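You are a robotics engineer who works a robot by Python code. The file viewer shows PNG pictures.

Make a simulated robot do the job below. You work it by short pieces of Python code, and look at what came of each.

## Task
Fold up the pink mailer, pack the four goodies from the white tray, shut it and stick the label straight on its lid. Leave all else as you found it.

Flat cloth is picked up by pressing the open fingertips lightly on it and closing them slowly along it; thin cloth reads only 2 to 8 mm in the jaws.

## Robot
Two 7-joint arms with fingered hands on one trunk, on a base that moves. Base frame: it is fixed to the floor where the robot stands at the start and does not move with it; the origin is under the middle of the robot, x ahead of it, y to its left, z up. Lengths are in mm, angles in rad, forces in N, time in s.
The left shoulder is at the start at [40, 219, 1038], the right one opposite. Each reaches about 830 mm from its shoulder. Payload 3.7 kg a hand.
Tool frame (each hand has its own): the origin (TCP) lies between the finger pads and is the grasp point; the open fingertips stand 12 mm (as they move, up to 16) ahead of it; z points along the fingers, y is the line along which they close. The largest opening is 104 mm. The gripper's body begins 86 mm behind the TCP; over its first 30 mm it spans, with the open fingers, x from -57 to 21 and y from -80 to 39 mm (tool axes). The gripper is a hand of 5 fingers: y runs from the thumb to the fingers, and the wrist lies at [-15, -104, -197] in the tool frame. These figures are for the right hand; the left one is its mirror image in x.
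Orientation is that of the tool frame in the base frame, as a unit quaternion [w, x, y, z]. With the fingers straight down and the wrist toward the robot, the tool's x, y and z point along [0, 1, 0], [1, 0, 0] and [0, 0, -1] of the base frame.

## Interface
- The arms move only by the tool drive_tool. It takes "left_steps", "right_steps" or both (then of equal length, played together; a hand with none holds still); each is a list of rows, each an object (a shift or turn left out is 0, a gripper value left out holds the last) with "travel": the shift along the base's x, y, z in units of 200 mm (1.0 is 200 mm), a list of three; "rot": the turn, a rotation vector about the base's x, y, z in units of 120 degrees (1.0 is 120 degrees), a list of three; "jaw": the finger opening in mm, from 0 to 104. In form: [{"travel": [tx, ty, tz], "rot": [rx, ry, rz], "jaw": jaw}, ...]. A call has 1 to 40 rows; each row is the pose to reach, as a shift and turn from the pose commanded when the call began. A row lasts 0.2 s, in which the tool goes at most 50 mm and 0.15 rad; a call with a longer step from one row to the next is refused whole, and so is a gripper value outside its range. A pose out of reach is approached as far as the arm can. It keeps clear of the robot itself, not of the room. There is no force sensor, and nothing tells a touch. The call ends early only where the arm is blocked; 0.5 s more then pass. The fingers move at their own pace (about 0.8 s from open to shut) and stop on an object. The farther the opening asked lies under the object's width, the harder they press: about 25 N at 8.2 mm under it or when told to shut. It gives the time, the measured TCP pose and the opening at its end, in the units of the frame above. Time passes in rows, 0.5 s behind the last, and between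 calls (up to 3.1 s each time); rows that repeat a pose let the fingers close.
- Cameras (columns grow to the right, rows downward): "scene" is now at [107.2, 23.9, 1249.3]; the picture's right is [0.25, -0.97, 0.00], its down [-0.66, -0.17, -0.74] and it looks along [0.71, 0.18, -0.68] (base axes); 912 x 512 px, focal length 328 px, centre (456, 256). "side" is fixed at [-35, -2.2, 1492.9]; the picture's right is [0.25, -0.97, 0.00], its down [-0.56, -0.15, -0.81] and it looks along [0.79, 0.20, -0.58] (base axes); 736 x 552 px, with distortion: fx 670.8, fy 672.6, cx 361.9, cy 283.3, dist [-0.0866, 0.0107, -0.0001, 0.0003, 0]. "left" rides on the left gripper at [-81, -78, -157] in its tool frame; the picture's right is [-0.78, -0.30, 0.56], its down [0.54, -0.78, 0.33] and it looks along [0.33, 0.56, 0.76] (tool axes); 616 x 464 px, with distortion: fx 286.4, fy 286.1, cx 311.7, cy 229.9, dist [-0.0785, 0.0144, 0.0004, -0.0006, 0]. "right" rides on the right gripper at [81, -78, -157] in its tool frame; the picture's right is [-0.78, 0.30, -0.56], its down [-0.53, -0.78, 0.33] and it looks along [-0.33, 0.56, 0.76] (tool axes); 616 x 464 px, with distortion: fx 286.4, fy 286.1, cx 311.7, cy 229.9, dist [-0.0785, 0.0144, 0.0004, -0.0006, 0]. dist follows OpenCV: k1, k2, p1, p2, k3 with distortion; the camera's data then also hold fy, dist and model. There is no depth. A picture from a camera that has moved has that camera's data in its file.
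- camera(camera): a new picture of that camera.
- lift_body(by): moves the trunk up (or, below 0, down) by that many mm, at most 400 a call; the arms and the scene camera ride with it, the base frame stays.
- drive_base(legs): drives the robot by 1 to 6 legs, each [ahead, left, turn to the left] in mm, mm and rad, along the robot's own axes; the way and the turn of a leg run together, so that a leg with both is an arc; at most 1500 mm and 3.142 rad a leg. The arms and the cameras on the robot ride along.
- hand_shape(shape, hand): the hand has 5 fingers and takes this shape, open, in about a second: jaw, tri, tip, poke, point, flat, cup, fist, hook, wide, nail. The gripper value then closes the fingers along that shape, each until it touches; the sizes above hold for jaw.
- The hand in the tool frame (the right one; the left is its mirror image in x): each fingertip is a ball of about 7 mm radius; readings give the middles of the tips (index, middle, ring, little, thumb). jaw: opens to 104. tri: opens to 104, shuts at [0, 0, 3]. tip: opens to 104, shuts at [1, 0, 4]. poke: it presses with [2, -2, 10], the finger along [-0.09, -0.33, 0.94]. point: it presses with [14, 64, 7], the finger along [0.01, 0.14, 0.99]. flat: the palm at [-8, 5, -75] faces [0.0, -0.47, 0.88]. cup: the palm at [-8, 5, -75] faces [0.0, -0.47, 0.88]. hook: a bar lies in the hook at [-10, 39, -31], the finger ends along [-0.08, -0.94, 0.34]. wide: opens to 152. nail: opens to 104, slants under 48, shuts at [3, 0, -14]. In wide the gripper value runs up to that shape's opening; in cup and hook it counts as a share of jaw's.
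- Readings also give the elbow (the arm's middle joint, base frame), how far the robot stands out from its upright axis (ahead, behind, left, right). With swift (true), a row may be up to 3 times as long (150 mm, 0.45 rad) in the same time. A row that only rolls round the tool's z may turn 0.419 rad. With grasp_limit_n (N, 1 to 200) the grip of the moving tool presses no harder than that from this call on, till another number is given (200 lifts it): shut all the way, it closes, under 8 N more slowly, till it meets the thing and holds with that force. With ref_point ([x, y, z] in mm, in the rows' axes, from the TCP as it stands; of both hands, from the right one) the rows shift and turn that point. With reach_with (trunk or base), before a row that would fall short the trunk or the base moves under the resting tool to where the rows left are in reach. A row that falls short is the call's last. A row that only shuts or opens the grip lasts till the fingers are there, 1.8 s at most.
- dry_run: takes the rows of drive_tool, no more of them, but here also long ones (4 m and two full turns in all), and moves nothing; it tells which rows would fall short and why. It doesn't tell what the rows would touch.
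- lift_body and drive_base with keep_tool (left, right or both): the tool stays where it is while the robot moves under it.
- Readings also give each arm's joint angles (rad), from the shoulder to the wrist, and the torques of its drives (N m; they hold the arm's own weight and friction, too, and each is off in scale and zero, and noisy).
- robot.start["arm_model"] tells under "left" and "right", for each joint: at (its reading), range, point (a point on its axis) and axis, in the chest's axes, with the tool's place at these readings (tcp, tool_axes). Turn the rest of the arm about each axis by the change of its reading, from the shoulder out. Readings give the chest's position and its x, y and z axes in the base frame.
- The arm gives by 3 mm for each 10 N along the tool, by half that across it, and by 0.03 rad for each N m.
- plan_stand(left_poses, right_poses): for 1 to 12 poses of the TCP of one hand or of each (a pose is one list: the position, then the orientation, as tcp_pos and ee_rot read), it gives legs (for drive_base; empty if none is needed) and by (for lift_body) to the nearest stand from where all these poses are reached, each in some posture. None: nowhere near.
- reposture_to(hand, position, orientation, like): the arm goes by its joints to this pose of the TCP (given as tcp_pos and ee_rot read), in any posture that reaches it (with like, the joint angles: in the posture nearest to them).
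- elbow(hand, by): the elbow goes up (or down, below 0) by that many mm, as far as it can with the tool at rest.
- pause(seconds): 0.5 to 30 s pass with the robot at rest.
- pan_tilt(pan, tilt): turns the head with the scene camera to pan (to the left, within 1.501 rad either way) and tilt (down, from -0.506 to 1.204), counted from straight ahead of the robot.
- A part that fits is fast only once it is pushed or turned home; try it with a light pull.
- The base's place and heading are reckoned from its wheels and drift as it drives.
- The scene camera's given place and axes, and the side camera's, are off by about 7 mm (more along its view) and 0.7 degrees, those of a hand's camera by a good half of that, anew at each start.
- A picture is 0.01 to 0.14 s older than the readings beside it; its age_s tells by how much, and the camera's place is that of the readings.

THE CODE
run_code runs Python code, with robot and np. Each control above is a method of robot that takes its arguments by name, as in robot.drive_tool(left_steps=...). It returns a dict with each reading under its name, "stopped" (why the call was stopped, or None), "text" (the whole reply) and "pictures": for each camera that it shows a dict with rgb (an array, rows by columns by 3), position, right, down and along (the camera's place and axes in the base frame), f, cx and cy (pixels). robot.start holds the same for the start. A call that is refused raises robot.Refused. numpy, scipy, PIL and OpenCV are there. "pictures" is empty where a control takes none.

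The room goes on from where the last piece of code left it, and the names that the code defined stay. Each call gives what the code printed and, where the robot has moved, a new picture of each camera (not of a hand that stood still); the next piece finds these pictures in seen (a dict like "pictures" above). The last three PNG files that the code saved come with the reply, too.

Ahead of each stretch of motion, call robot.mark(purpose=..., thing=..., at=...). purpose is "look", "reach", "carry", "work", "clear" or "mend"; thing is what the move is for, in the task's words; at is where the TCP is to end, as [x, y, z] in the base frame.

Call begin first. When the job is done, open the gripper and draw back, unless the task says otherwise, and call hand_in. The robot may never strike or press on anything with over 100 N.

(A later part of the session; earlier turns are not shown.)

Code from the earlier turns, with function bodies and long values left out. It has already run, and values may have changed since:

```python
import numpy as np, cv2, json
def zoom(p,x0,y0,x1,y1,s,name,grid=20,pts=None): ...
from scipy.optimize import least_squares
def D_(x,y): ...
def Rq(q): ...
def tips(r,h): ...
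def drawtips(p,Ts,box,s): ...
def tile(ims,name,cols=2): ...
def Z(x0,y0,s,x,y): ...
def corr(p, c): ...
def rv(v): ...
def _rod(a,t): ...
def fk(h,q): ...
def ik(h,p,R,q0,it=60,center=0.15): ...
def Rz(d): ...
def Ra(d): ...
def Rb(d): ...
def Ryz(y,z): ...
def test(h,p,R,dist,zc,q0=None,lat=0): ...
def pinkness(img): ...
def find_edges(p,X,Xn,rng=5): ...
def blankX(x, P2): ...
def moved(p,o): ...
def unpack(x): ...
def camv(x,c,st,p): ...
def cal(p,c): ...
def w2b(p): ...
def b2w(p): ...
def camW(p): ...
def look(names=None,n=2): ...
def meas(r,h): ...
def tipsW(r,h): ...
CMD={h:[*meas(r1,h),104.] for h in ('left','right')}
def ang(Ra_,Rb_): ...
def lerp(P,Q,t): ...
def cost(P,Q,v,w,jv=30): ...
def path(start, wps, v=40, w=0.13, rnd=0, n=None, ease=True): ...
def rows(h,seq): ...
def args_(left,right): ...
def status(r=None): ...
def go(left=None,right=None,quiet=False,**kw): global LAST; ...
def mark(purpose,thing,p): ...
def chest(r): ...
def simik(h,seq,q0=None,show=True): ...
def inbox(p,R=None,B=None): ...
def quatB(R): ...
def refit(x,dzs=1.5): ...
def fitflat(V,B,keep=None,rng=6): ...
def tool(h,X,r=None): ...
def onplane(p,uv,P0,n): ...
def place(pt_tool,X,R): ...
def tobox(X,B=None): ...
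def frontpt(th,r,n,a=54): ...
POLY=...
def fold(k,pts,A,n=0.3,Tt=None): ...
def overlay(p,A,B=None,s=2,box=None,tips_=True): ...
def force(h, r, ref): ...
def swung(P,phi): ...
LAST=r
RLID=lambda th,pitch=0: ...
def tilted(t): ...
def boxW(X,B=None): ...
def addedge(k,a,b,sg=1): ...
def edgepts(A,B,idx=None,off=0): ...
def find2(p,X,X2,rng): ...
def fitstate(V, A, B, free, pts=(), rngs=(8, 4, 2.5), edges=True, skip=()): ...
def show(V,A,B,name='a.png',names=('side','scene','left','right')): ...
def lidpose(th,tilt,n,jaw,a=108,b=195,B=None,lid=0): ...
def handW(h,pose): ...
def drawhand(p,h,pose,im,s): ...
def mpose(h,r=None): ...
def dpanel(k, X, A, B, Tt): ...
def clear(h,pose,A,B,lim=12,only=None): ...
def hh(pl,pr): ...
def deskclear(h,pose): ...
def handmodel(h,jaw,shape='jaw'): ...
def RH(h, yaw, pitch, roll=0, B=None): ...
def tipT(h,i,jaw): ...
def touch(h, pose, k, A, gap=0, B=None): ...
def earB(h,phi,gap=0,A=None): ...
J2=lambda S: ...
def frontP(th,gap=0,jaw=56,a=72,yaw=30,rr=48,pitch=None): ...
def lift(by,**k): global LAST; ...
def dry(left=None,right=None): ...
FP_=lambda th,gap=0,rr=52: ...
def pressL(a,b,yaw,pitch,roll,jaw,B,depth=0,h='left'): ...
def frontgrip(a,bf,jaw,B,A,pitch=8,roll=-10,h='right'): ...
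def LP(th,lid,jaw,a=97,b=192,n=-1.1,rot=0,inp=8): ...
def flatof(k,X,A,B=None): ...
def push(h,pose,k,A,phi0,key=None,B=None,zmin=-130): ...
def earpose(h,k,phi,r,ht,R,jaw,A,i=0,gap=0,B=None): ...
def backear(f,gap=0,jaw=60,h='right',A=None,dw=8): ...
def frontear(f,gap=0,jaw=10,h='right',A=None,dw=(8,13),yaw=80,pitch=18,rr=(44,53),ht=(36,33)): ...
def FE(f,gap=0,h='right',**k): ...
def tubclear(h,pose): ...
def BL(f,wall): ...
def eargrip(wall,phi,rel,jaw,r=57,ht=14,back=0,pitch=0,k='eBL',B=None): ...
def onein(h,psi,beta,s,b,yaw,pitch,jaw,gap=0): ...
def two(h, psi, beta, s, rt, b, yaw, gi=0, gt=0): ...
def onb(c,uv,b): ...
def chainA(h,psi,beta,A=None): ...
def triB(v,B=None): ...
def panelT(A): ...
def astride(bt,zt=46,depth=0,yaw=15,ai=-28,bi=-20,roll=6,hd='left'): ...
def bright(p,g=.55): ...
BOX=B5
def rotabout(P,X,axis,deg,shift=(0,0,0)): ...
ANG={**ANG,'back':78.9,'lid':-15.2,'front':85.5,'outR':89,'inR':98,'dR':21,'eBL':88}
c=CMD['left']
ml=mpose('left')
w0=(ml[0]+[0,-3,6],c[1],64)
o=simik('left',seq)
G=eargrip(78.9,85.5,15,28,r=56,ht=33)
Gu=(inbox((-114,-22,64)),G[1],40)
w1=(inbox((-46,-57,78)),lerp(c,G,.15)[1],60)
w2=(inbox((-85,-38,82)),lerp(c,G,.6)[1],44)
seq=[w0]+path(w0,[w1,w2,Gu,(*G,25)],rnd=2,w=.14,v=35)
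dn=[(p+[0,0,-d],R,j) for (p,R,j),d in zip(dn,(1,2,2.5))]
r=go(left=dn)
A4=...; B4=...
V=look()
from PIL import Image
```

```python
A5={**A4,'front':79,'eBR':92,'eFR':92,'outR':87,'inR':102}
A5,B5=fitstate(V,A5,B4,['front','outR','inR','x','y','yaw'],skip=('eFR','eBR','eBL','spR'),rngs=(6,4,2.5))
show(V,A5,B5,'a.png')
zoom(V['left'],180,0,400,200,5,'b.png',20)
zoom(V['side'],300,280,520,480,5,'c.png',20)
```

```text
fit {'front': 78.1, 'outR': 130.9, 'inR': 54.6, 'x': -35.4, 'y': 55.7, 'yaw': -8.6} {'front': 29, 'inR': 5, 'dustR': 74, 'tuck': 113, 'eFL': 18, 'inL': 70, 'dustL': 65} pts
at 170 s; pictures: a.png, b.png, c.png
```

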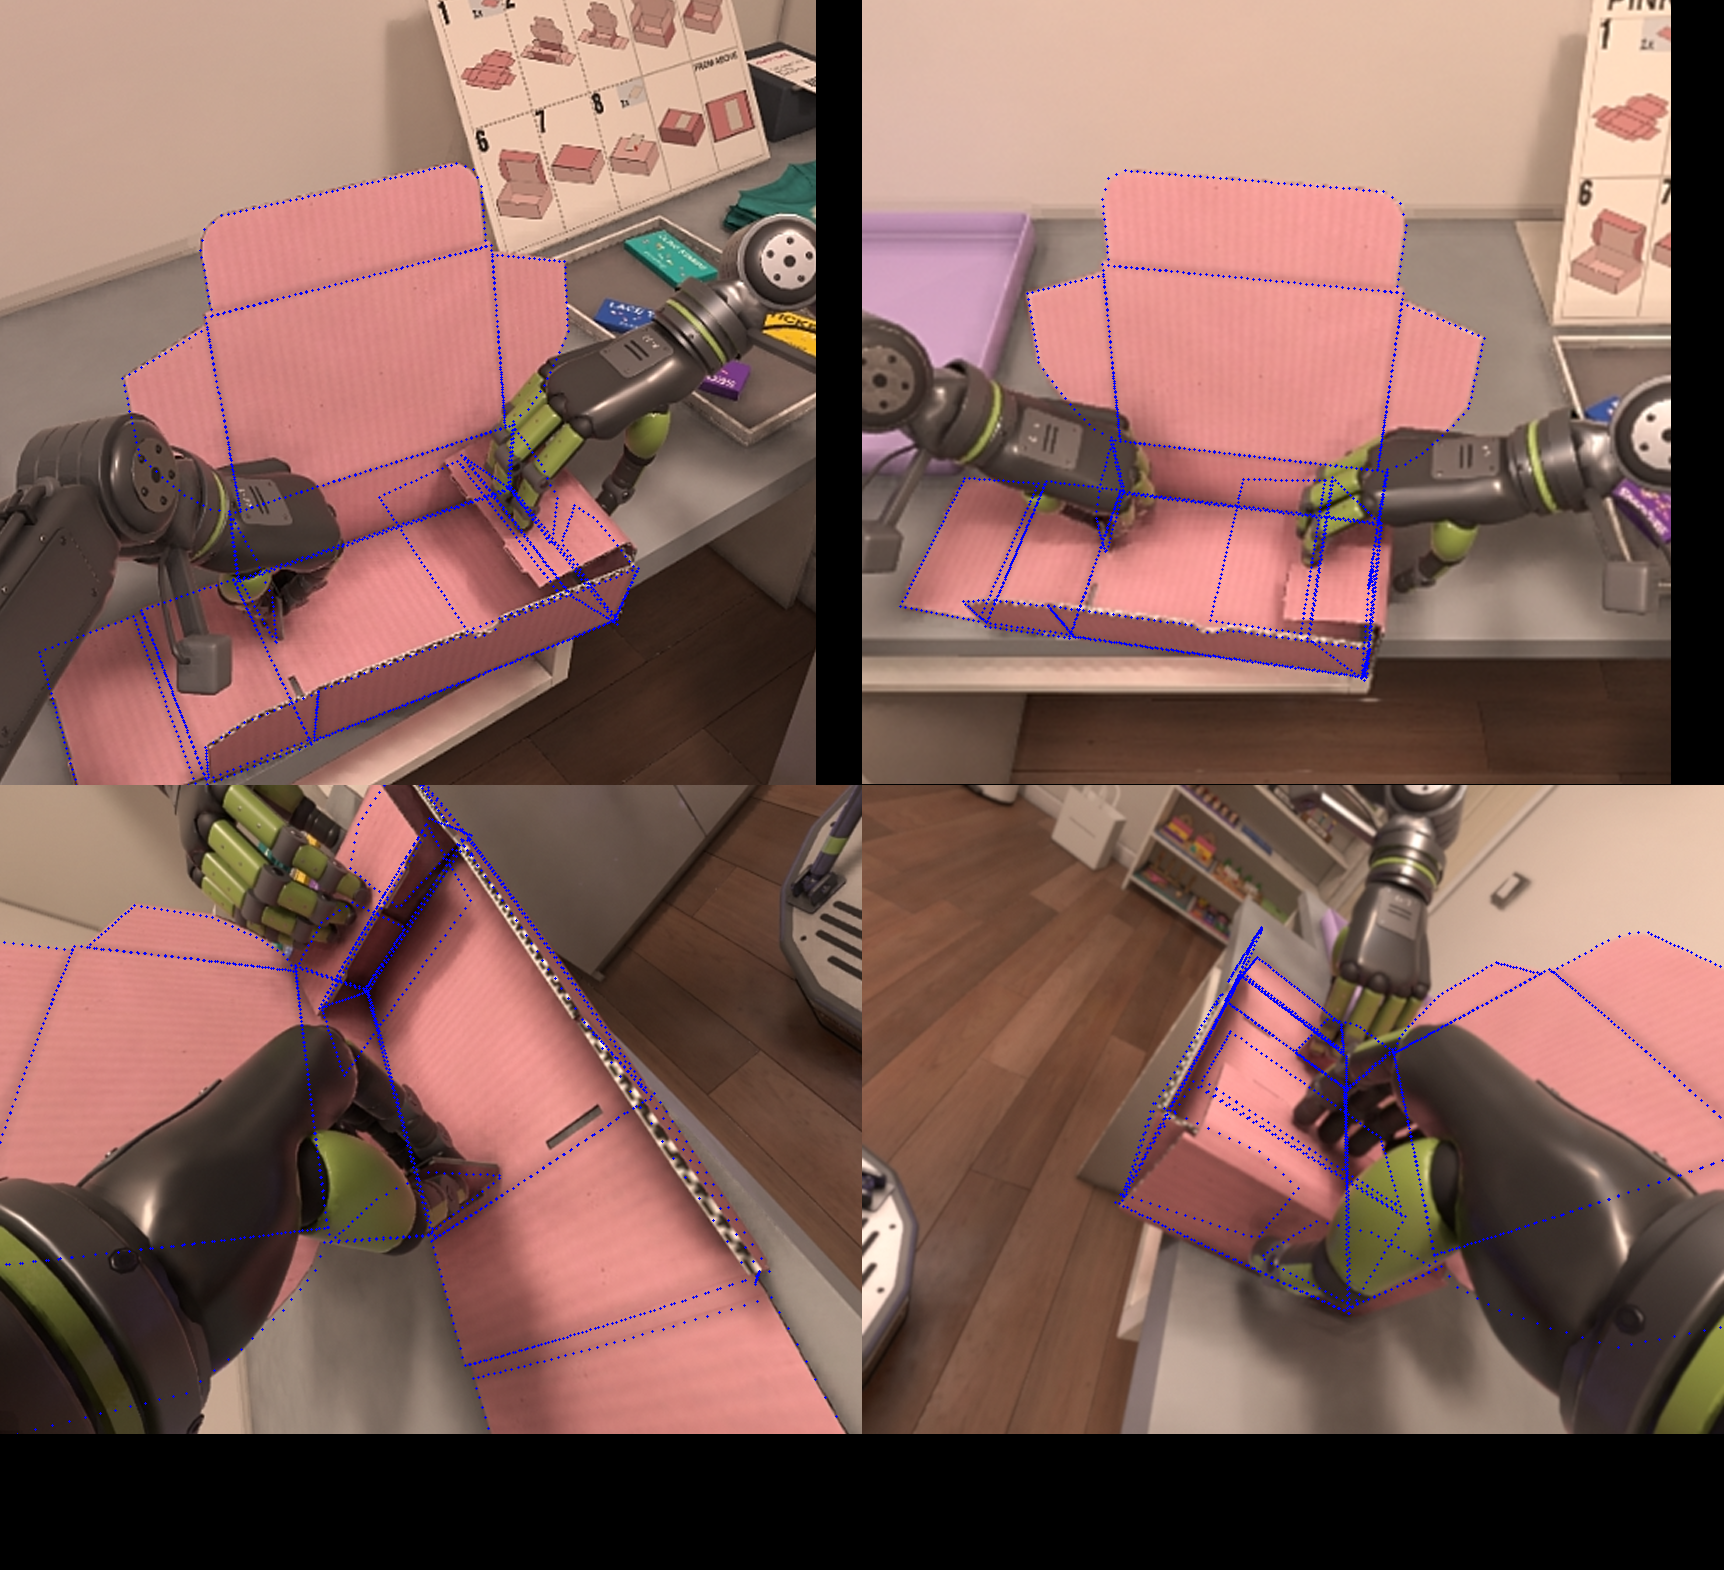

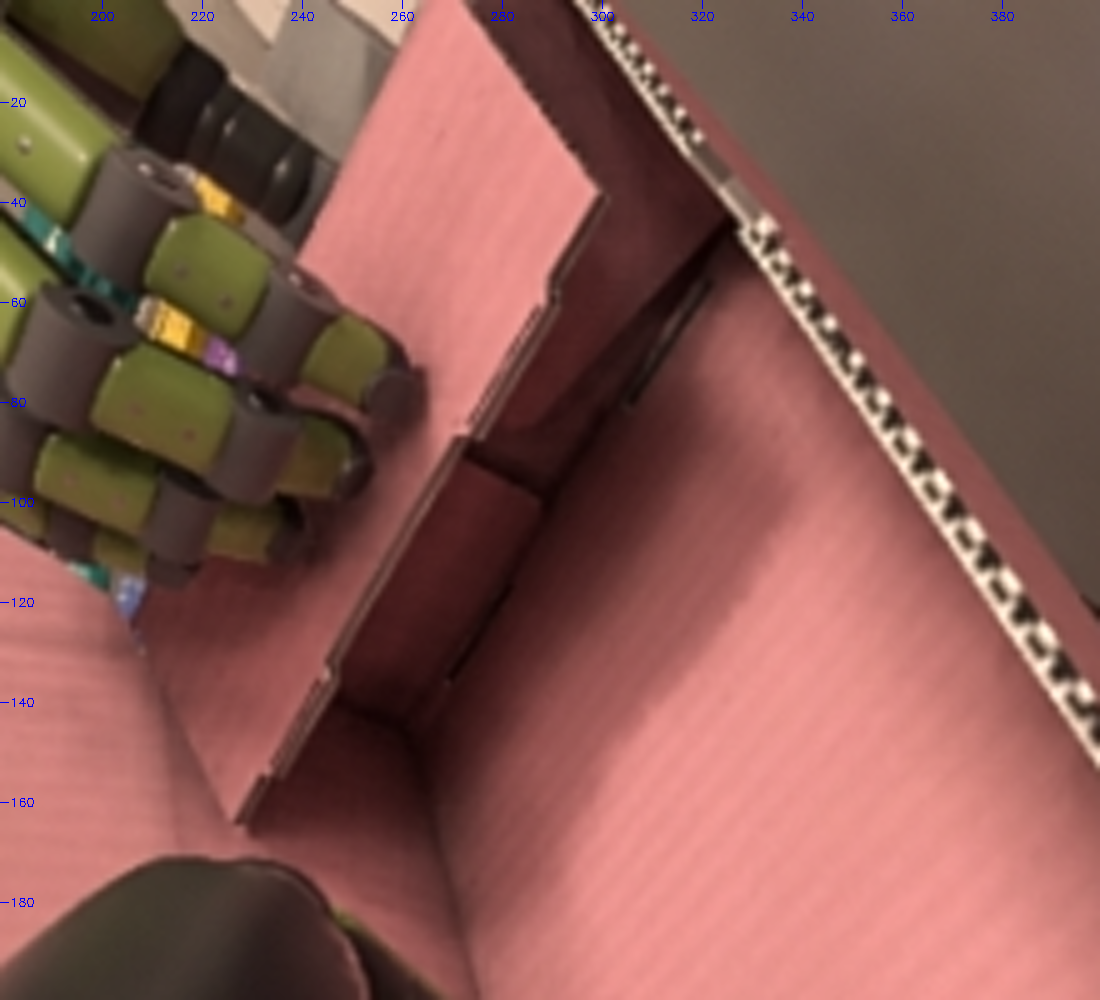

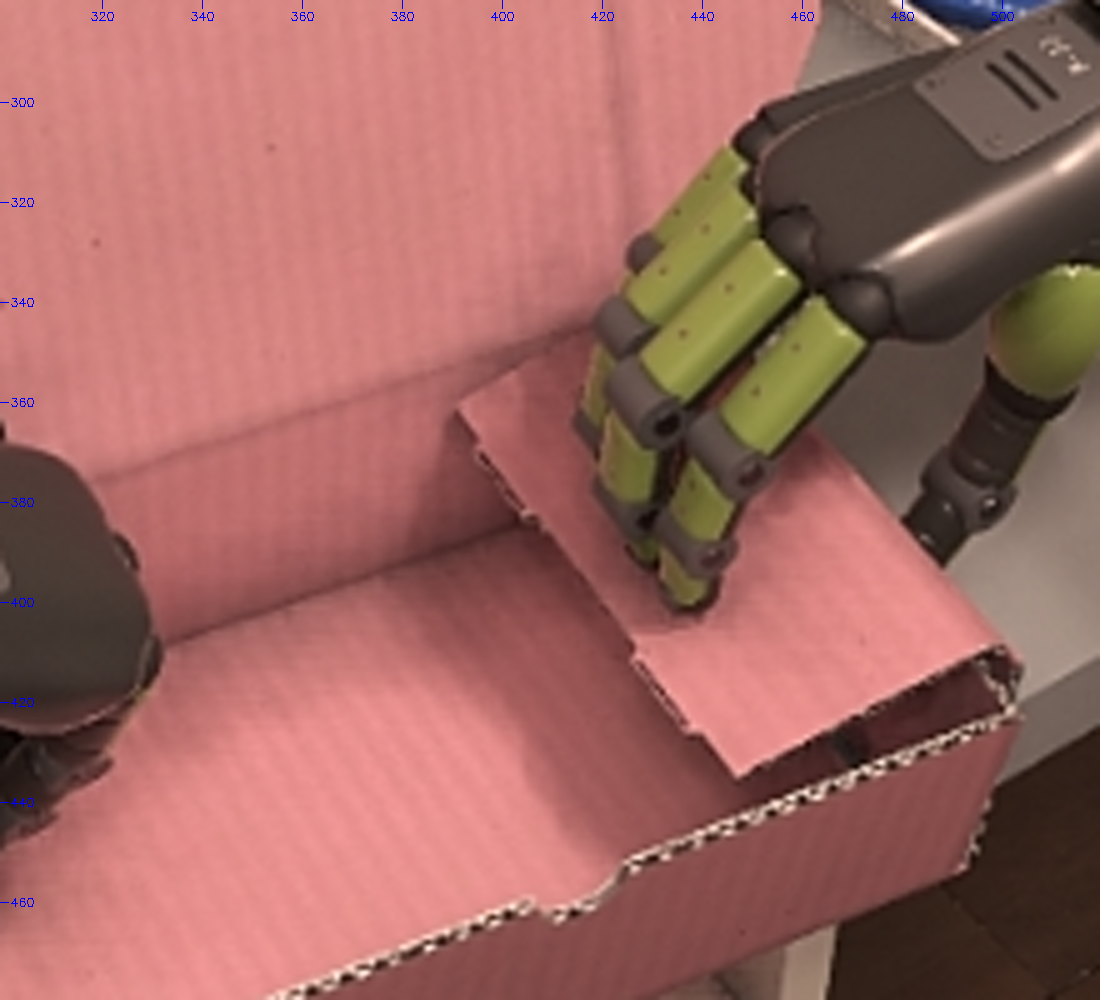

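```python
BOX=B5; ANG={**A4,'front':78.1,'eBR':92,'eFR':92,'outR':87,'inR':102}
print(triB([('left',(299.5,38.5)),('side',(447.3,434.3))]))
print(triB([('left',(226.5,164)),('side',(391,361.3))]))
pts=[('left','inR',(256.5,-68),(299.5,38.5)),('side','inR',(256.5,-68),(447.3,434.3)),('left','inR',(256.5,68),(226.5,164)),('side','inR',(256.5,68),(391,361.3))]
zoom(V['right'],170,170,400,400,4.5,'b.png',20)
zoom(V['scene'],450,220,540,320,9,'c.png',10)
for k in ['outR','spR','inR']: print(k,fold(k,POLY[k],ANG).round(1))
print(fold('eFR',POLY['eFR'],ANG).round(1))
print([tobox(t).round(1) for t in tipsW('right')])
```

```text
(array([ 51.8, -66.8,  56.9]), array([1.3, 0.8]))
(array([51.1, 68.2, 56.4]), array([0.5, 0.3]))
outR [[114.2 -75.9  -1. ]
 [117.8 -75.9  67.4]
 [117.8  75.9  67.4]
 [114.2  75.9  -1. ]]
spR [[118.7 -72.4  66. ]
 [112.6 -72.4  68.4]
 [112.6  72.4  68.4]
 [118.7  72.4  66. ]]
inR [[113.3 -72.4  68.3]
 [ 47.  -68.3  57.8]
 [ 47.   68.3  57.8]
 [113.3  72.4  68.3]]
[[112.1 -75.1   2.7]
 [112.1 -88.2  64.7]
 [110.5 -42.7  70.7]
 [109.6 -16.5  62.9]
 [109.6  -7.3  19.6]
 [109.7  -9.8  16.5]]
Traceback (most recent call last):
  File "code119", line 9, in <module>
    print([tobox(t).round(1) for t in tipsW('right')])
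                                      ~~~~~^^^^^^^^^
TypeError: tipsW() missing 1 required positional argument: 'h'
at 170 s; pictures: b.png, c.png
```

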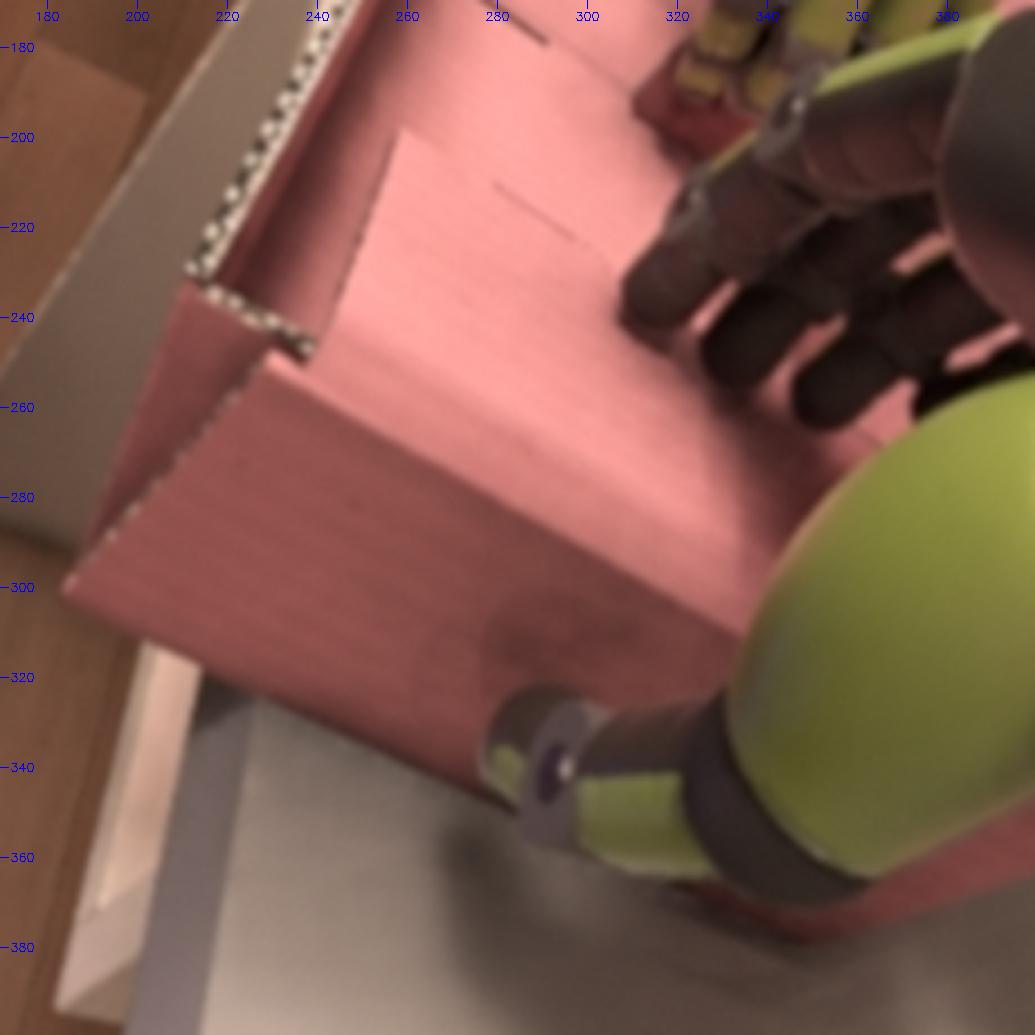

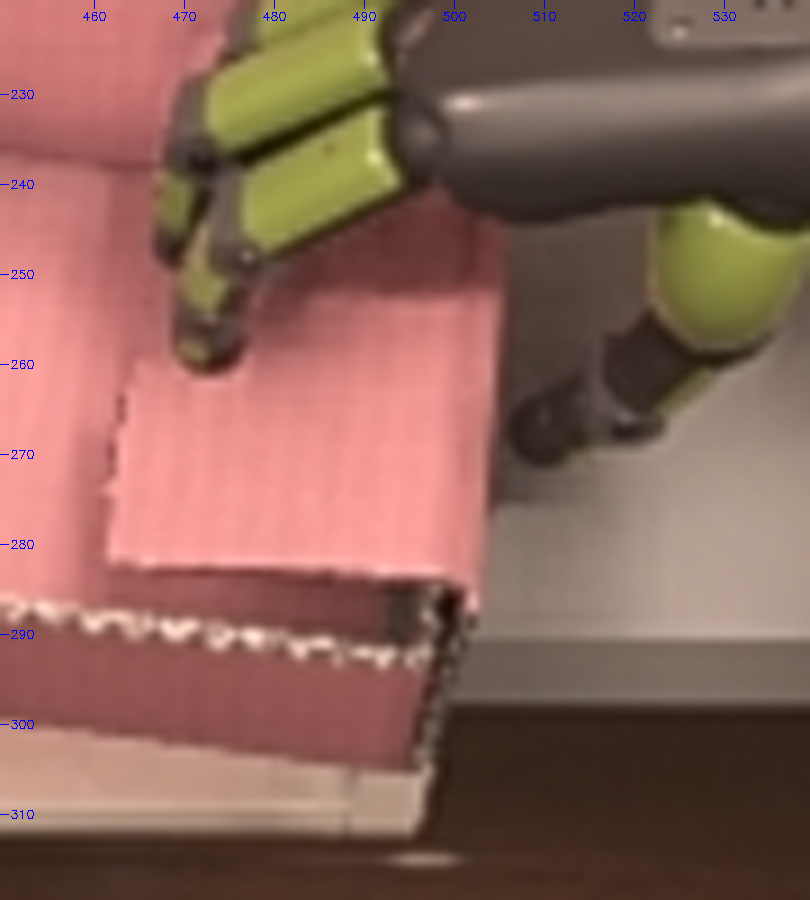

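```python
print(triB([('right',(229,248)),('scene',(502.8,287.5)),('side',(504,414))]))
print(triB([('right',(238,248)),('scene',(501,283.7)),('side',(499,409))]))
print(triB([('right',(211,232)),('scene',(497,293.5)),('side',(503,423))]))
pts2=pts+[('right','outR',(183.2,-75.5),(229,248)),('scene','outR',(183.2,-75.5),(502.8,287.5)),('side','outR',(183.2,-75.5),(504,414)),('right','outR',(115,-75.5),(184,301))]
A6,B6=fitstate(V,ANG,BOX,['outR','inR','dR'],pts=pts2,edges=False)
for k in ['outR','spR','inR']: print(k,fold(k,POLY[k],A6).round(1))
print([tobox(t).round(1) for t in tipsW(LAST,'right')])
```

```text
(array([121. , -74.1,  67.7]), array([1.2, 0.6, 1.1]))
(array([118.2, -68.7,  69.8]), array([2.6, 0.5, 0.5]))
(array([113.3, -84.7,  64.6]), array([1.5, 0.1, 0.5]))
fit {'outR': 85.5, 'inR': 106.7, 'dR': -3.0} {} pts [ 0.2 -1.   0.1  2.  -0.9  0.5 -0.  -0.  -3.9 -1.5 -1.1  1.3  0.4  0.4
 -3.  -3.5]
outR [[114.2 -75.9  -1. ]
 [119.5 -75.9  67.3]
 [119.5  75.9  67.3]
 [114.2  75.9  -1. ]]
spR [[119.9 -72.4  66.2]
 [115.2 -72.4  70.8]
 [115.2  72.4  70.8]
 [119.9  72.4  66.2]]
inR [[116.5 -72.4  70.4]
 [ 50.9 -68.3  56.2]
 [ 50.9  68.3  56.2]
 [116.5  72.4  70.4]]
[array([ 65.8, -20.5,  66.7]), array([65.3, -3.1, 67.4]), array([65.6, 13.6, 70.9]), array([67.9, 26.9, 82.2]), array([132.8, -14.2,  42.4])]
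at 170 s; pictures: none, as the robot has not moved
```

```python
ANG={**A6}
def chainB(h,psi,b1,beta,A=None):
    S='R' if h=='right' else 'L'; return {**(A or ANG),'out'+S:psi,'in'+S:beta,'d'+S:b1-beta/2}
def two2(h,psi,b1,beta,s,rt,b,yaw,gi=0,gt=0):
    S='R' if h=='right' else 'L'; sa=1 if h=='right' else -1; A=chainB(h,psi,b1,beta)
    Xi=fold('in'+S,(sa*(191+s),b),A,n=-9.4-gi)[0]; Xt=fold('out'+S,(sa*(115+rt),b),A,n=-9.7-gt)[0]
    def mk(x):
        R=RH(h,yaw,x[0],0); return (place(tipT(h,0,x[1]),boxW(Xi),R),R,x[1])
    def res(x):
        P=mk(x); return (tobox(P[0]+P[1]@tipT(h,4,x[1]))-Xt)[[0,2]]
    x=least_squares(res,[25,30]).x; return mk(x),x,A
st=[(85.5,50,106.7,48,43,5),(86,45,125,48,37,3),(87,45,145,46,29,1),(88,50,163,42,26,0),(89,55,178,38,27,0)]
wps=[]
for psi,b1,beta,s,rt,gt in st:
    P,x,A=two2('right',psi,b1,beta,s,rt,-22,90,gt=gt); wps.append(P)
    print(tobox(P[0]).round(1),x.round(1),clear('right',P,A,BOX,lim=8))
print(tobox(CMD['right'][0]).round(1), tobox(mpose(LAST,'right')[0]).round(1) if True else '')
o=simik('right',wps)
print([x[3].round(2) for x in o])
print([j['range'] for j in robot.start['arm_model']['right']['joints']] if 'joints' in robot.start['arm_model']['right'] else robot.start['arm_model']['right'])
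```

```text
[100.7 -16.1  58.4] [24.  58.3] {'outR': (6.1, (0, -37, 3)), 'inR': (0.8, (6, 37, 4))}
[100.6 -16.1  47.8] [18.  49.2] {'outR': (2.7, (0, -31, 3)), 'inR': (-0.2, (6, 31, 4))}
[103.8 -16.1  37. ] [15.7 35.3] {'eFR': (7.5, (0, -25, 3)), 'outR': (1.7, (0, -25, 3)), 'inR': (0.6, (-11, 25, 4))}
[109.  -16.1  32.4] [15.9 21. ] {'eFR': (5.0, (0, -17, 3)), 'outR': (-0.2, (0, -17, 3)), 'inR': (-0.2, (6, 17, 4))}
[113.9 -16.1  32.4] [17.5 10.3] {'eFR': (2.5, (6, 13, 4)), 'eBR': (-0.1, (-43, 15, -12)), 'outR': (1.1, (0, -13, 3)), 'spR': (0.4, (-45, 24, -37)), 'inR': (-1.0, (-43, 15, -12))}
Traceback (most recent call last):
  File "code121", line 17, in <module>
    print(tobox(CMD['right'][0]).round(1), tobox(mpose(LAST,'right')[0]).round(1) if True else '')
                                                 ~~~~~^^^^^^^^^^^^^^
  File "code42", line 39, in mpose
    r=r or LAST; return (*meas(r,h),r[h+'_finger_gap'])
                          ~~~~^^^^^
  File "code14", line 11, in meas
    def meas(r,h): return b2w(r[h+'_tcp_pos']),RW.T@Rq(r[h+'_ee_rot'])
                                ~^~~~~~~~~~~
TypeError: unsupported operand type(s) for +: 'dict' and 'str'
at 170 s; pictures: none, as the robot has not moved
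```

```python
st=[(86,45,125,48,37,3),(87,45,145,46,31,1),(88,50,163,42,30.5,0),(89,55,178,38,32.5,0)]
wps=[]
for psi,b1,beta,s,rt,gt in st:
    P,x,A=two2('right',psi,b1,beta,s,rt,-21,90,gt=gt); wps.append(P)
    print(tobox(P[0]).round(1),x.round(1),clear('right',P,A,BOX,lim=8))
print(tobox(CMD['right'][0]).round(1), tobox(mpose('right')[0]).round(1))
o=simik('right',wps)
print([x[3].round(2) for x in o])
print(robot.start['arm_model']['right'])
```

```text
[100.6 -15.1  47.8] [18.  49.2] {'outR': (2.7, (0, -31, 3)), 'inR': (-0.2, (-11, 31, 4))}
[103.7 -15.1  38.1] [13.4 34.9] {'eFR': (7.8, (0, -25, 3)), 'outR': (1.8, (0, -25, 3)), 'inR': (0.8, (-11, 25, 4))}
[108.7 -15.1  34.7] [ 8.5 20.4] {'eFR': (5.5, (0, -17, 3)), 'outR': (0.1, (0, -17, 3)), 'inR': (0.1, (-11, 17, 4))}
[113.2 -15.1  35.3] [4.5 9.6] {'eFR': (0.9, (6, 11, 4)), 'eBR': (0.4, (-27, 11, 0)), 'outR': (-0.5, (0, -11, 3)), 'inR': (-0.6, (-27, 11, 0))}
[101.1 -18.7  56.3] [ 99.8 -14.4  58.5]
right max err 0.0 0.000 min margin 0.71 at row 3 [ 0.78  0.68 -0.9   1.81  1.4  -1.18 -0.6 ] end [ 0.78  0.68 -0.9   1.81  1.4  -1.18 -0.6 ]
[array([ 0.64,  0.69, -0.76,  1.8 ,  1.56, -1.05, -0.78]), array([ 0.68,  0.69, -0.81,  1.79,  1.5 , -1.08, -0.72]), array([ 0.73,  0.68, -0.86,  1.8 ,  1.44, -1.13, -0.66]), array([ 0.78,  0.68, -0.9 ,  1.81,  1.4 , -1.18, -0.6 ])]
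{'at': [1.99125, 0.44035, -1.36729, 2.19877, 1.4652, -1.77325, 1.72805], 'range': [[-1.15192, 2.96706], [-0.40143, 2.56563], [-2.56563, 2.56563], [0.03491, 2.51327], [-2.86234, 2.86234], [-2.00713, 2.00713], [-3.00197, 3.00197]], 'point': [[39.4, -152.0, 0.4], [39.4, -220.5, 0.3], [118.0, -261.1, 35.4], [307.3, -338.2, 124.5], [301.3, -244.1, 141.4], [252.8, -51.5, 155.6], [285.9, -51.3, 111.7]], 'axis': [[0.0, -1.0, -0.0014], [0.4086, 0.0012, -0.9127], [0.8256, -0.4267, 0.3691], [-0.4788, -0.184, 0.8584], [-0.2437, 0.9672, 0.0714], [0.7883, 0.1546, 0.5956], [0.6025, 0.0027, -0.7981]], 'slides': [False, False, False, False, False, False, False], 'tcp': [357.4, -35.8, -41.5], 'tool_axes': [[-0.0001, 1.0, 0.0033], [1.0, 0.0001, 0.0008], [0.0008, 0.0033, -1.0]]}
at 170 s; pictures: none, as the robot has not moved
```

```python
def off(P,d,B=None):
    return (P[0]+Rz((B or BOX)[1])@np.array(d,float),P[1],P[2])
w=[off(P,(0,-2,-2)) for P in wps]
seq=path(CMD['right'],w[:3],v=5,w=.05,rnd=1)
print(len(seq))
mark('work','right inner wall of the pink mailer',w[2][0])
go(right=seq)
V=look()
zoom(V['left'],180,0,400,200,5,'b.png',20)
zoom(V['side'],300,280,520,480,5,'c.png',20)
```

```text
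7
left p [-136.7   87.4   31.2] err [-0.2 -0.4  1.7] rot err [-0.1 -0.  -0.1] gap 0.0 q [ 1.12  0.83 -1.34  1.68  1.64 -0.88 -1.11]
   tips [[-4.2, 5.0, 4.3], [11.7, 4.8, 3.3], [26.1, 4.1, 1.3], [43.2, 2.9, -12.4], [0.3, -7.1, 2.1]] tq [10.45, 3.1, 4.65, 0.32, -0.09, 0.14, 0.04]
right p [65.9 25.9 42.7] err [-3.6  3.4 10. ] rot err [ 0.6  1.3 -0.1] gap 44.9 q [ 0.72  0.68 -0.83  1.81  1.45 -1.13 -0.66]
   tips [[5.2, 30.7, 4.7], [-10.6, 32.9, 3.3], [-27.8, 29.6, 0.2], [-42.1, 28.0, -12.3], [-0.3, -23.9, 1.9]] tq [7.26, 8.04, 0.13, -0.18, -1.84, -1.26, -0.16]
t 172.1 stopped None chest [211.6, -248.2, 1208.4]
at 178 s; pictures: scene, right, side, b.png, c.png
```

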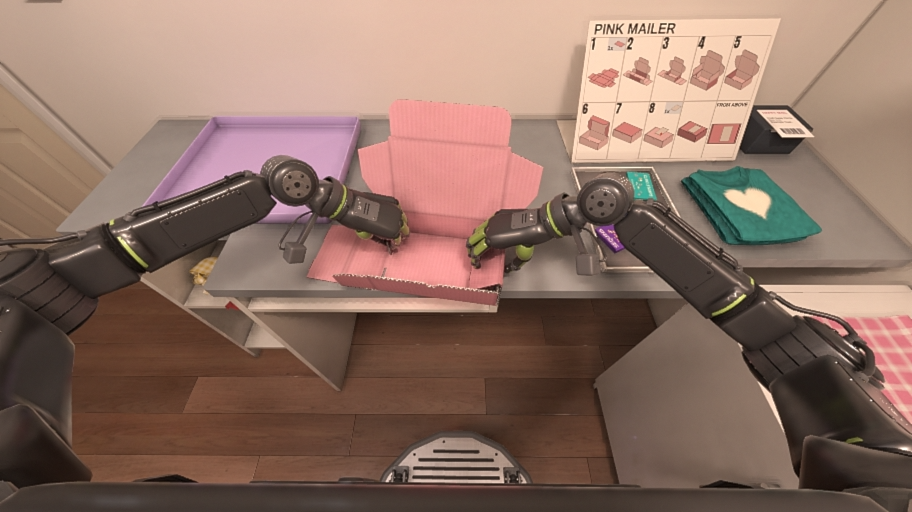

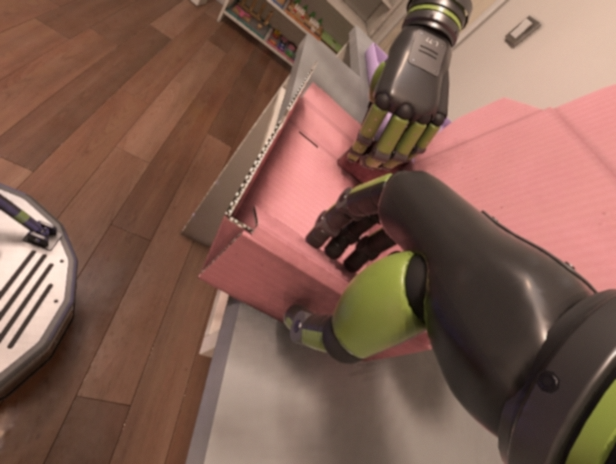

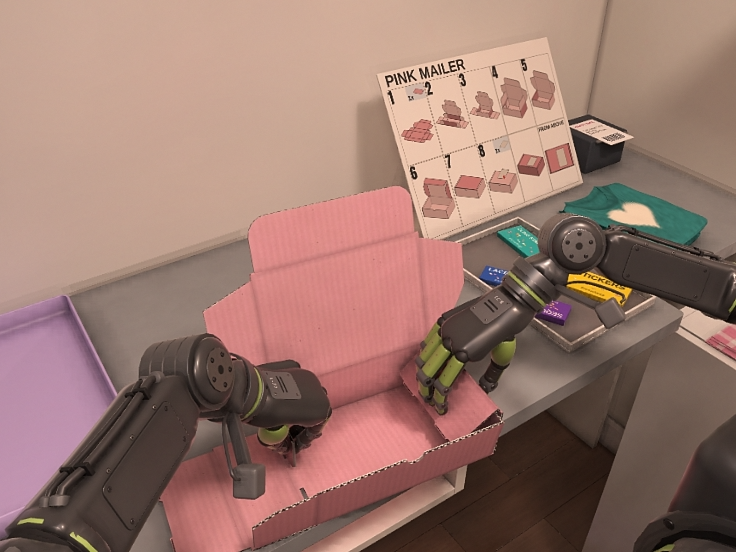

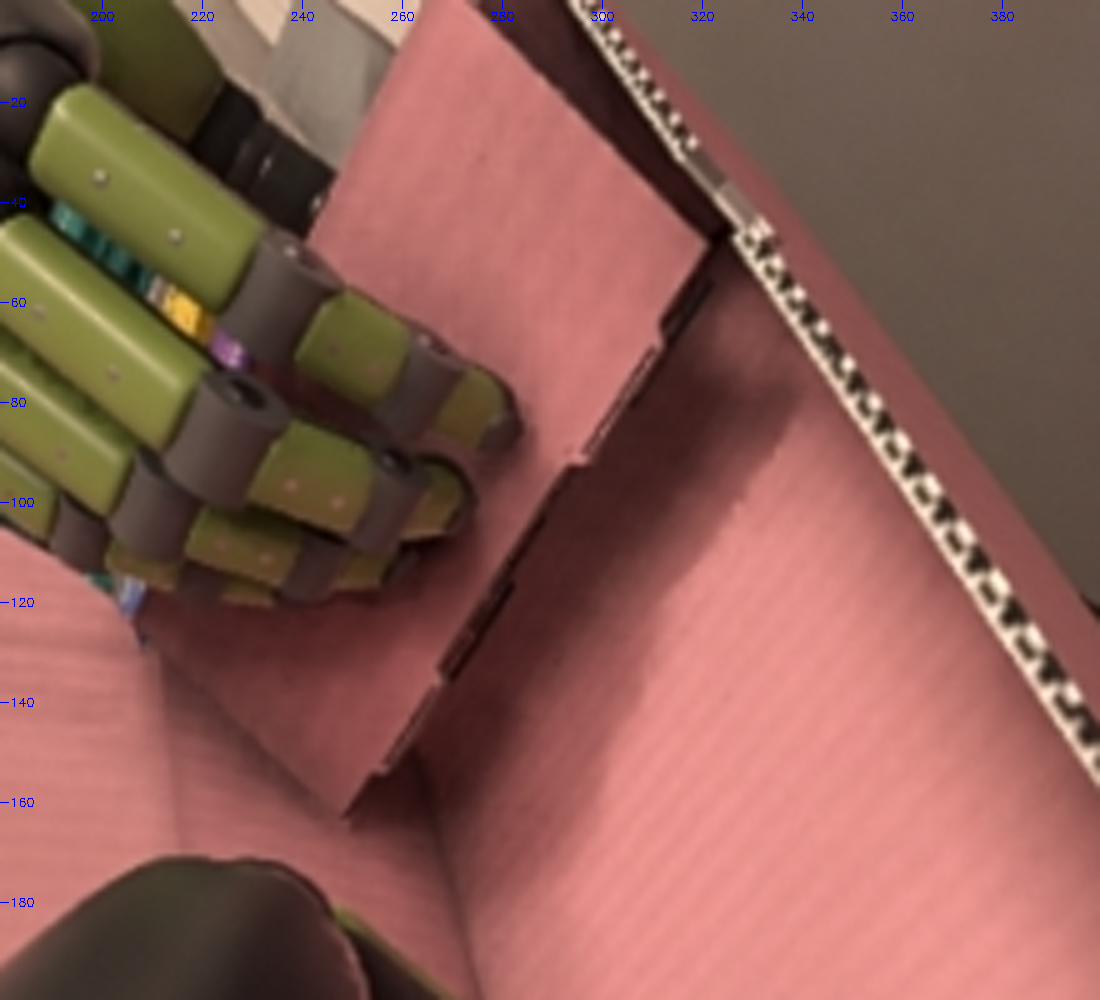

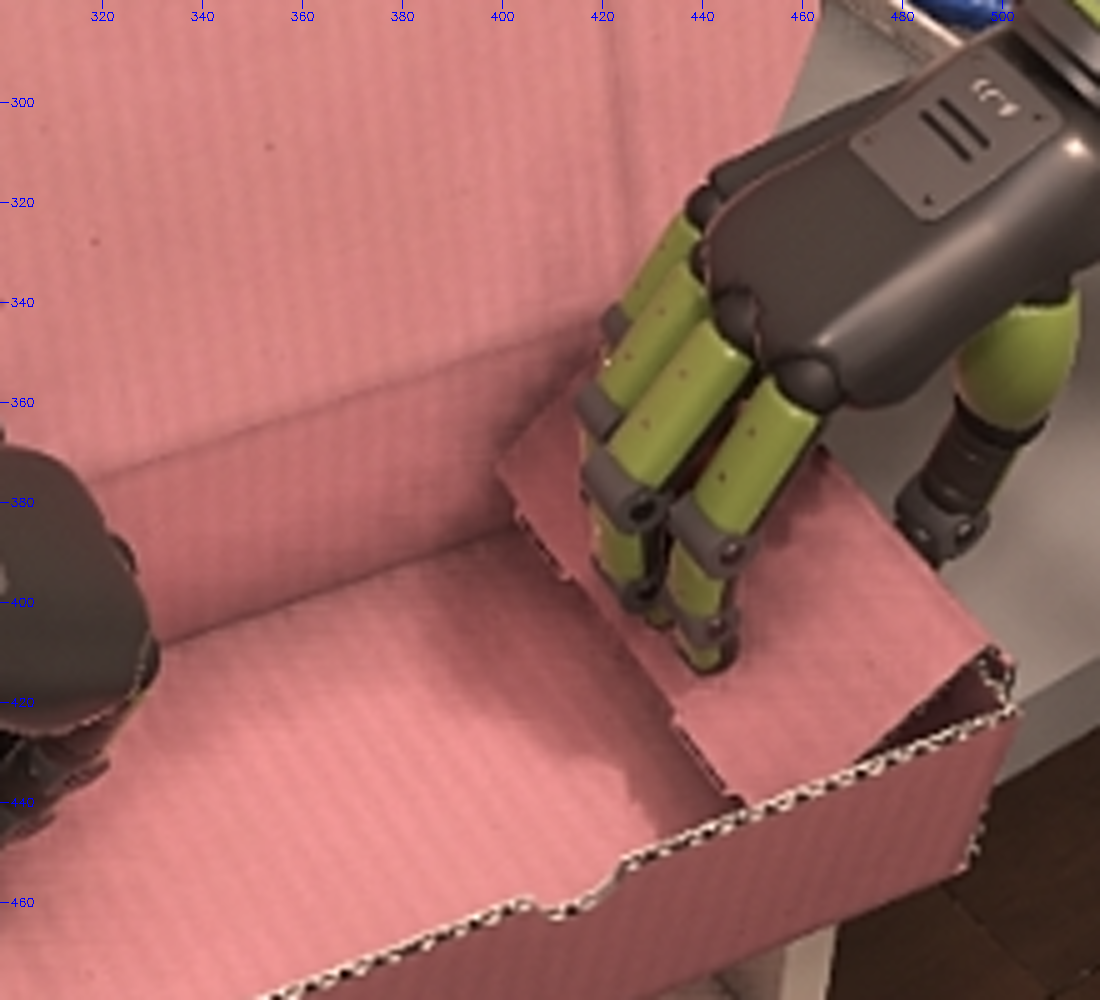

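```python
zoom(V['right'],180,160,340,320,6.5,'b.png',10)
zoom(V['side'],460,385,520,465,13,'c.png',10)
zoom(V['scene'],450,220,540,320,9,'a.png',10)
print(triB([('left',(248,163)),('side',(399,373))]))
print([tobox(t).round(1) for t in tipsW(LAST,'right')])
```

```text
(array([64. , 69.1, 30.3]), array([0.6, 0.5]))
[array([ 73.6, -19.4,  43.3]), array([71.7, -3.6, 45.2]), array([75.5, 13.6, 47.7]), array([79.2, 27.8, 59.9]), array([127.9, -14. ,  36.7])]
at 178 s; pictures: b.png, c.png, a.png
```

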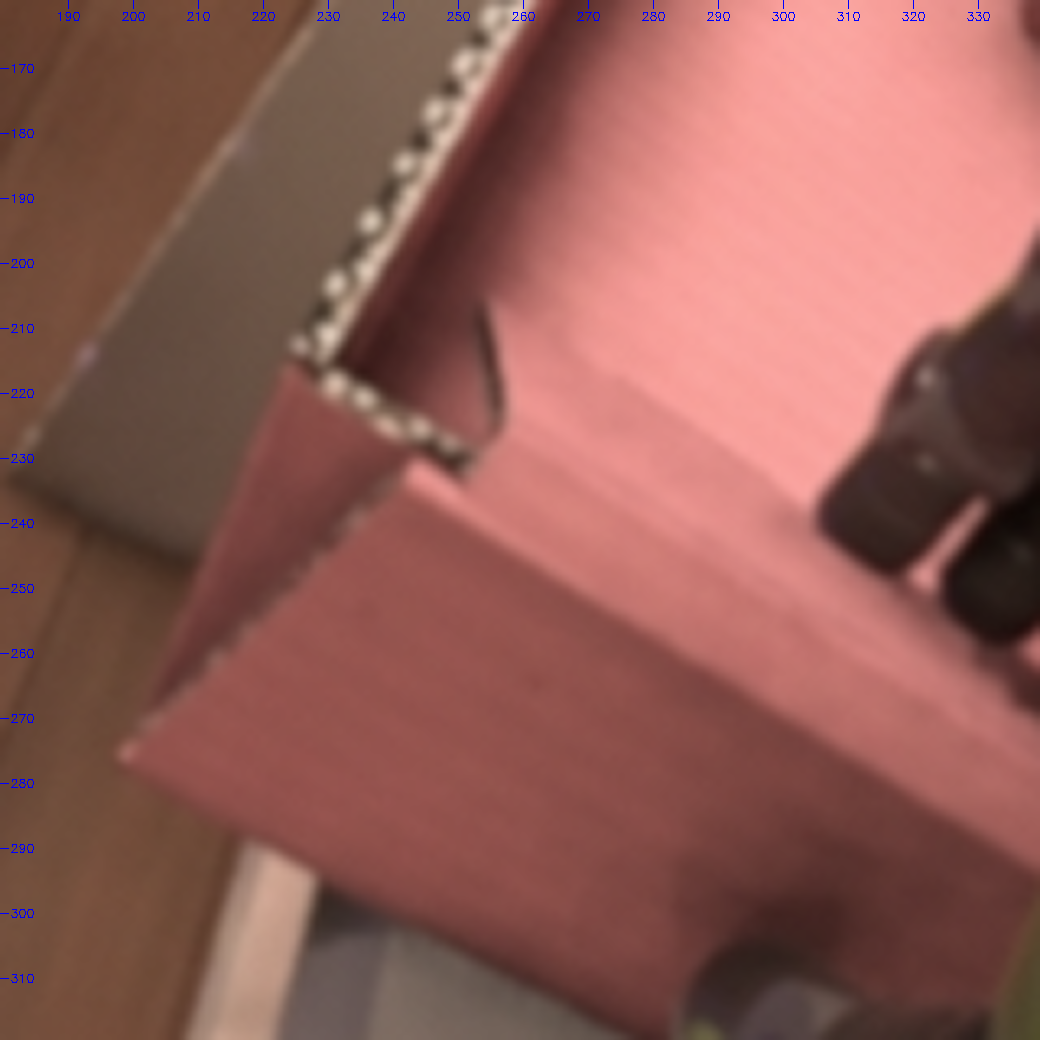

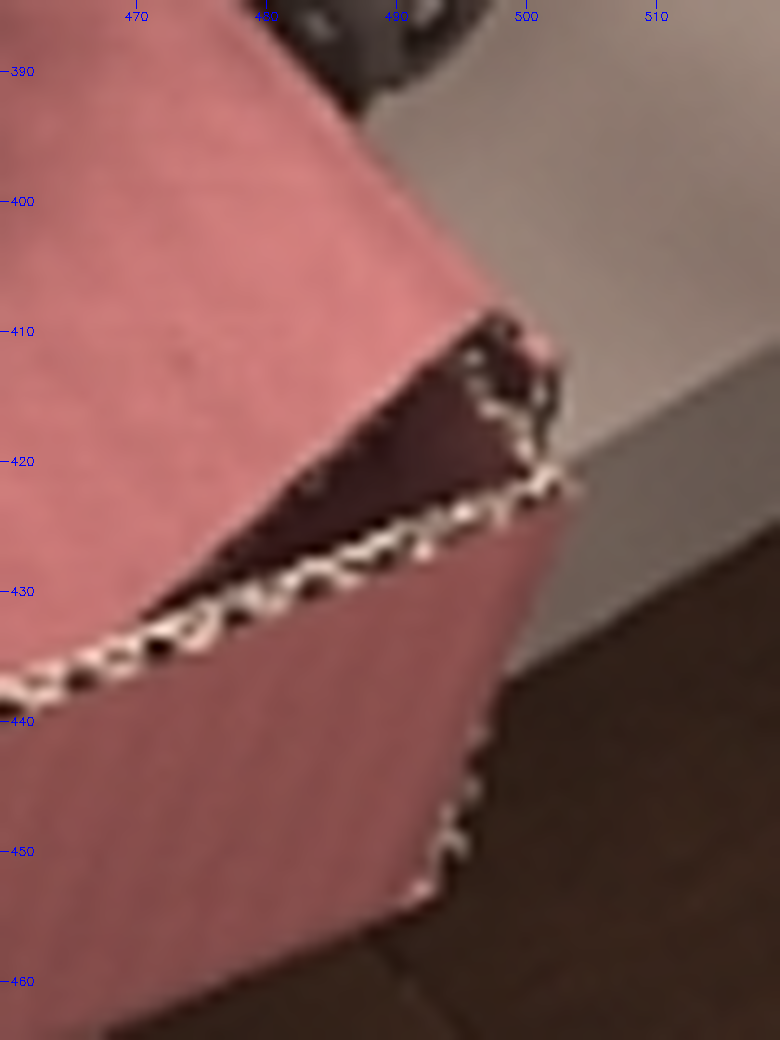

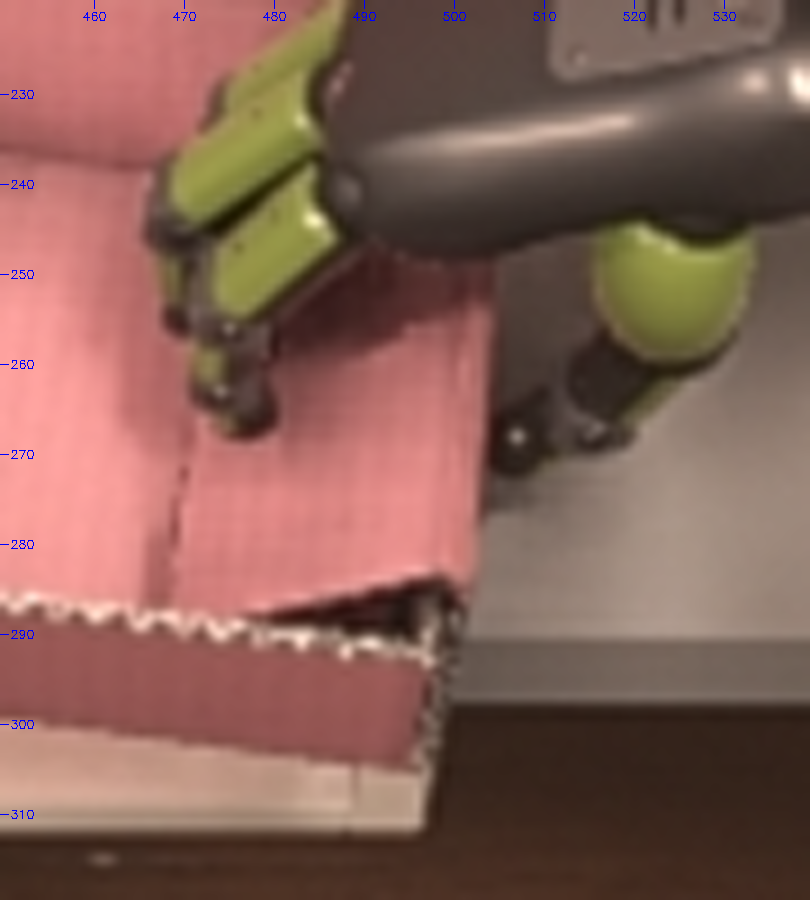

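```python
A7,B7=fitstate(V,{**ANG,'inR':130,'dR':-8,'outR':88},BOX,['front','back','lid','x','y','yaw'],skip=('eFR','eBR','eBL','spR','inR','outR'),rngs=(5,3,2.5))
BOX=B7; ANG=A7
def both(back,front,r,hf,yaw,gi=0,gt=0,phi=86,a_th=None):
    A={**ANG,'back':back,'front':front,'eBL':phi}
    hh_=63-(r-45.5)*13/24; nrm=np.array([13,24])/np.hypot(13,24)
    c=np.array([r,hh_])+(7+gi)*nrm
    Xm=fold('eBL',(-(112.5+c[0]),74+c[1]),A,n=-1.1)[0]
    def mk(x):
        R=RH('left',yaw,x[0],0); return (place(tipT('left',1,x[1]),boxW(Xm),R),R,x[1])
    def res(x):
        P=mk(x); t=tobox(P[0]+P[1]@tipT('left',4,x[1])); Xt=fold('front',(t[0]/1.005,-74-hf),A,n=-9.5-gt)[0]; return (t-Xt)[1:]
    x=least_squares(res,[5,90]).x; P=mk(x)
    return P,x,A,Xm,tobox(P[0]+P[1]@tipT('left',4,x[1]))
for args in [(78,78,59,56,-6),(78,81,59,56,-6),(84,85,60,55,-6),(91,90,62,54,-6)]:
    P,x,A,Xm,Xt=both(*args); print(args,tobox(P[0]).round(1),x.round(1),Xm.round(1),Xt.round(1),clear('left',P,A,BOX,lim=8), 'hh',round(hh(P,mpose('right')),0))
    simik('left',[P])
print(tobox(CMD['left'][0]).round(1), clear('left',mpose('left'),ANG,BOX,lim=15))
```

```text
fit {'front': 78.5, 'back': 89.9, 'lid': -14.7, 'x': -35.2, 'y': 56.2, 'yaw': -8.6} {'dustR': 78, 'tuck': 100, 'eFL': 18, 'inL': 71, 'dustL': 67, 'front': 20} pts 
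(78, 78, 59, 56, -6) [-100.4  -34.3   66.2] [ 10.  110.4] [-117.8   26.2   73.1] [-94.1 -94.7  52.5] {'front': (-7.5, (0, -54, -12)), 'eBL': (-1.3, (11, 63, 4))} hh 137.0
left max err 0.0 0.000 min margin 0.25 at row 0 [ 0.78  0.77 -1.09  2.26  0.3  -1.51  1.17] end [ 0.78  0.77 -1.09  2.26  0.3  -1.51  1.17]
(78, 81, 59, 56, -6) [-100.6  -32.9   66.7] [  9.7 107.4] [-117.8   26.2   73.1] [-94.4 -91.9  53.5] {'front': (-6.6, (0, -53, -12)), 'eBL': (-1.3, (11, 61, 4))} hh 138.0
left max err 0.0 0.000 min margin 0.26 at row 0 [ 0.79  0.76 -1.09  2.25  0.31 -1.51  1.17] end [ 0.79  0.76 -1.09  2.25  0.31 -1.51  1.17]
(84, 85, 60, 55, -6) [-101.3  -35.    63.9] [ 7.8 94.2] [-117.9   17.7   67.2] [-95.7 -88.   53.6] {'front': (-3.0, (0, -51, -12)), 'eBL': (-1.5, (11, 55, 4))} hh 138.0
left max err 0.0 0.000 min margin 0.27 at row 0 [ 0.82  0.77 -1.11  2.24  0.36 -1.51  1.18] end [ 0.82  0.77 -1.11  2.24  0.36 -1.51  1.18]
(91, 90, 62, 54, -6) [-102.2  -37.3   59.6] [ 3.8 78.8] [-118.     7.9   58.7] [-97.4 -83.2  53.6] {'front': (0.7, (0, -47, 3)), 'eBL': (-1.5, (11, 47, 4))} hh 138.0
left max err 0.0 0.000 min margin 0.30 at row 0 [ 0.88  0.78 -1.15  2.21  0.46 -1.51  1.19] end [ 0.88  0.78 -1.15  2.21  0.46 -1.51  1.19]
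[-104.9   16.3   29.5] {'back': (13.1, (43, 9, -12)), 'lid': (14.2, (44, 15, -21)), 'eBL': (-6.6, (0, -7, 3))}
at 178 s; pictures: none, as the robot has not moved
```

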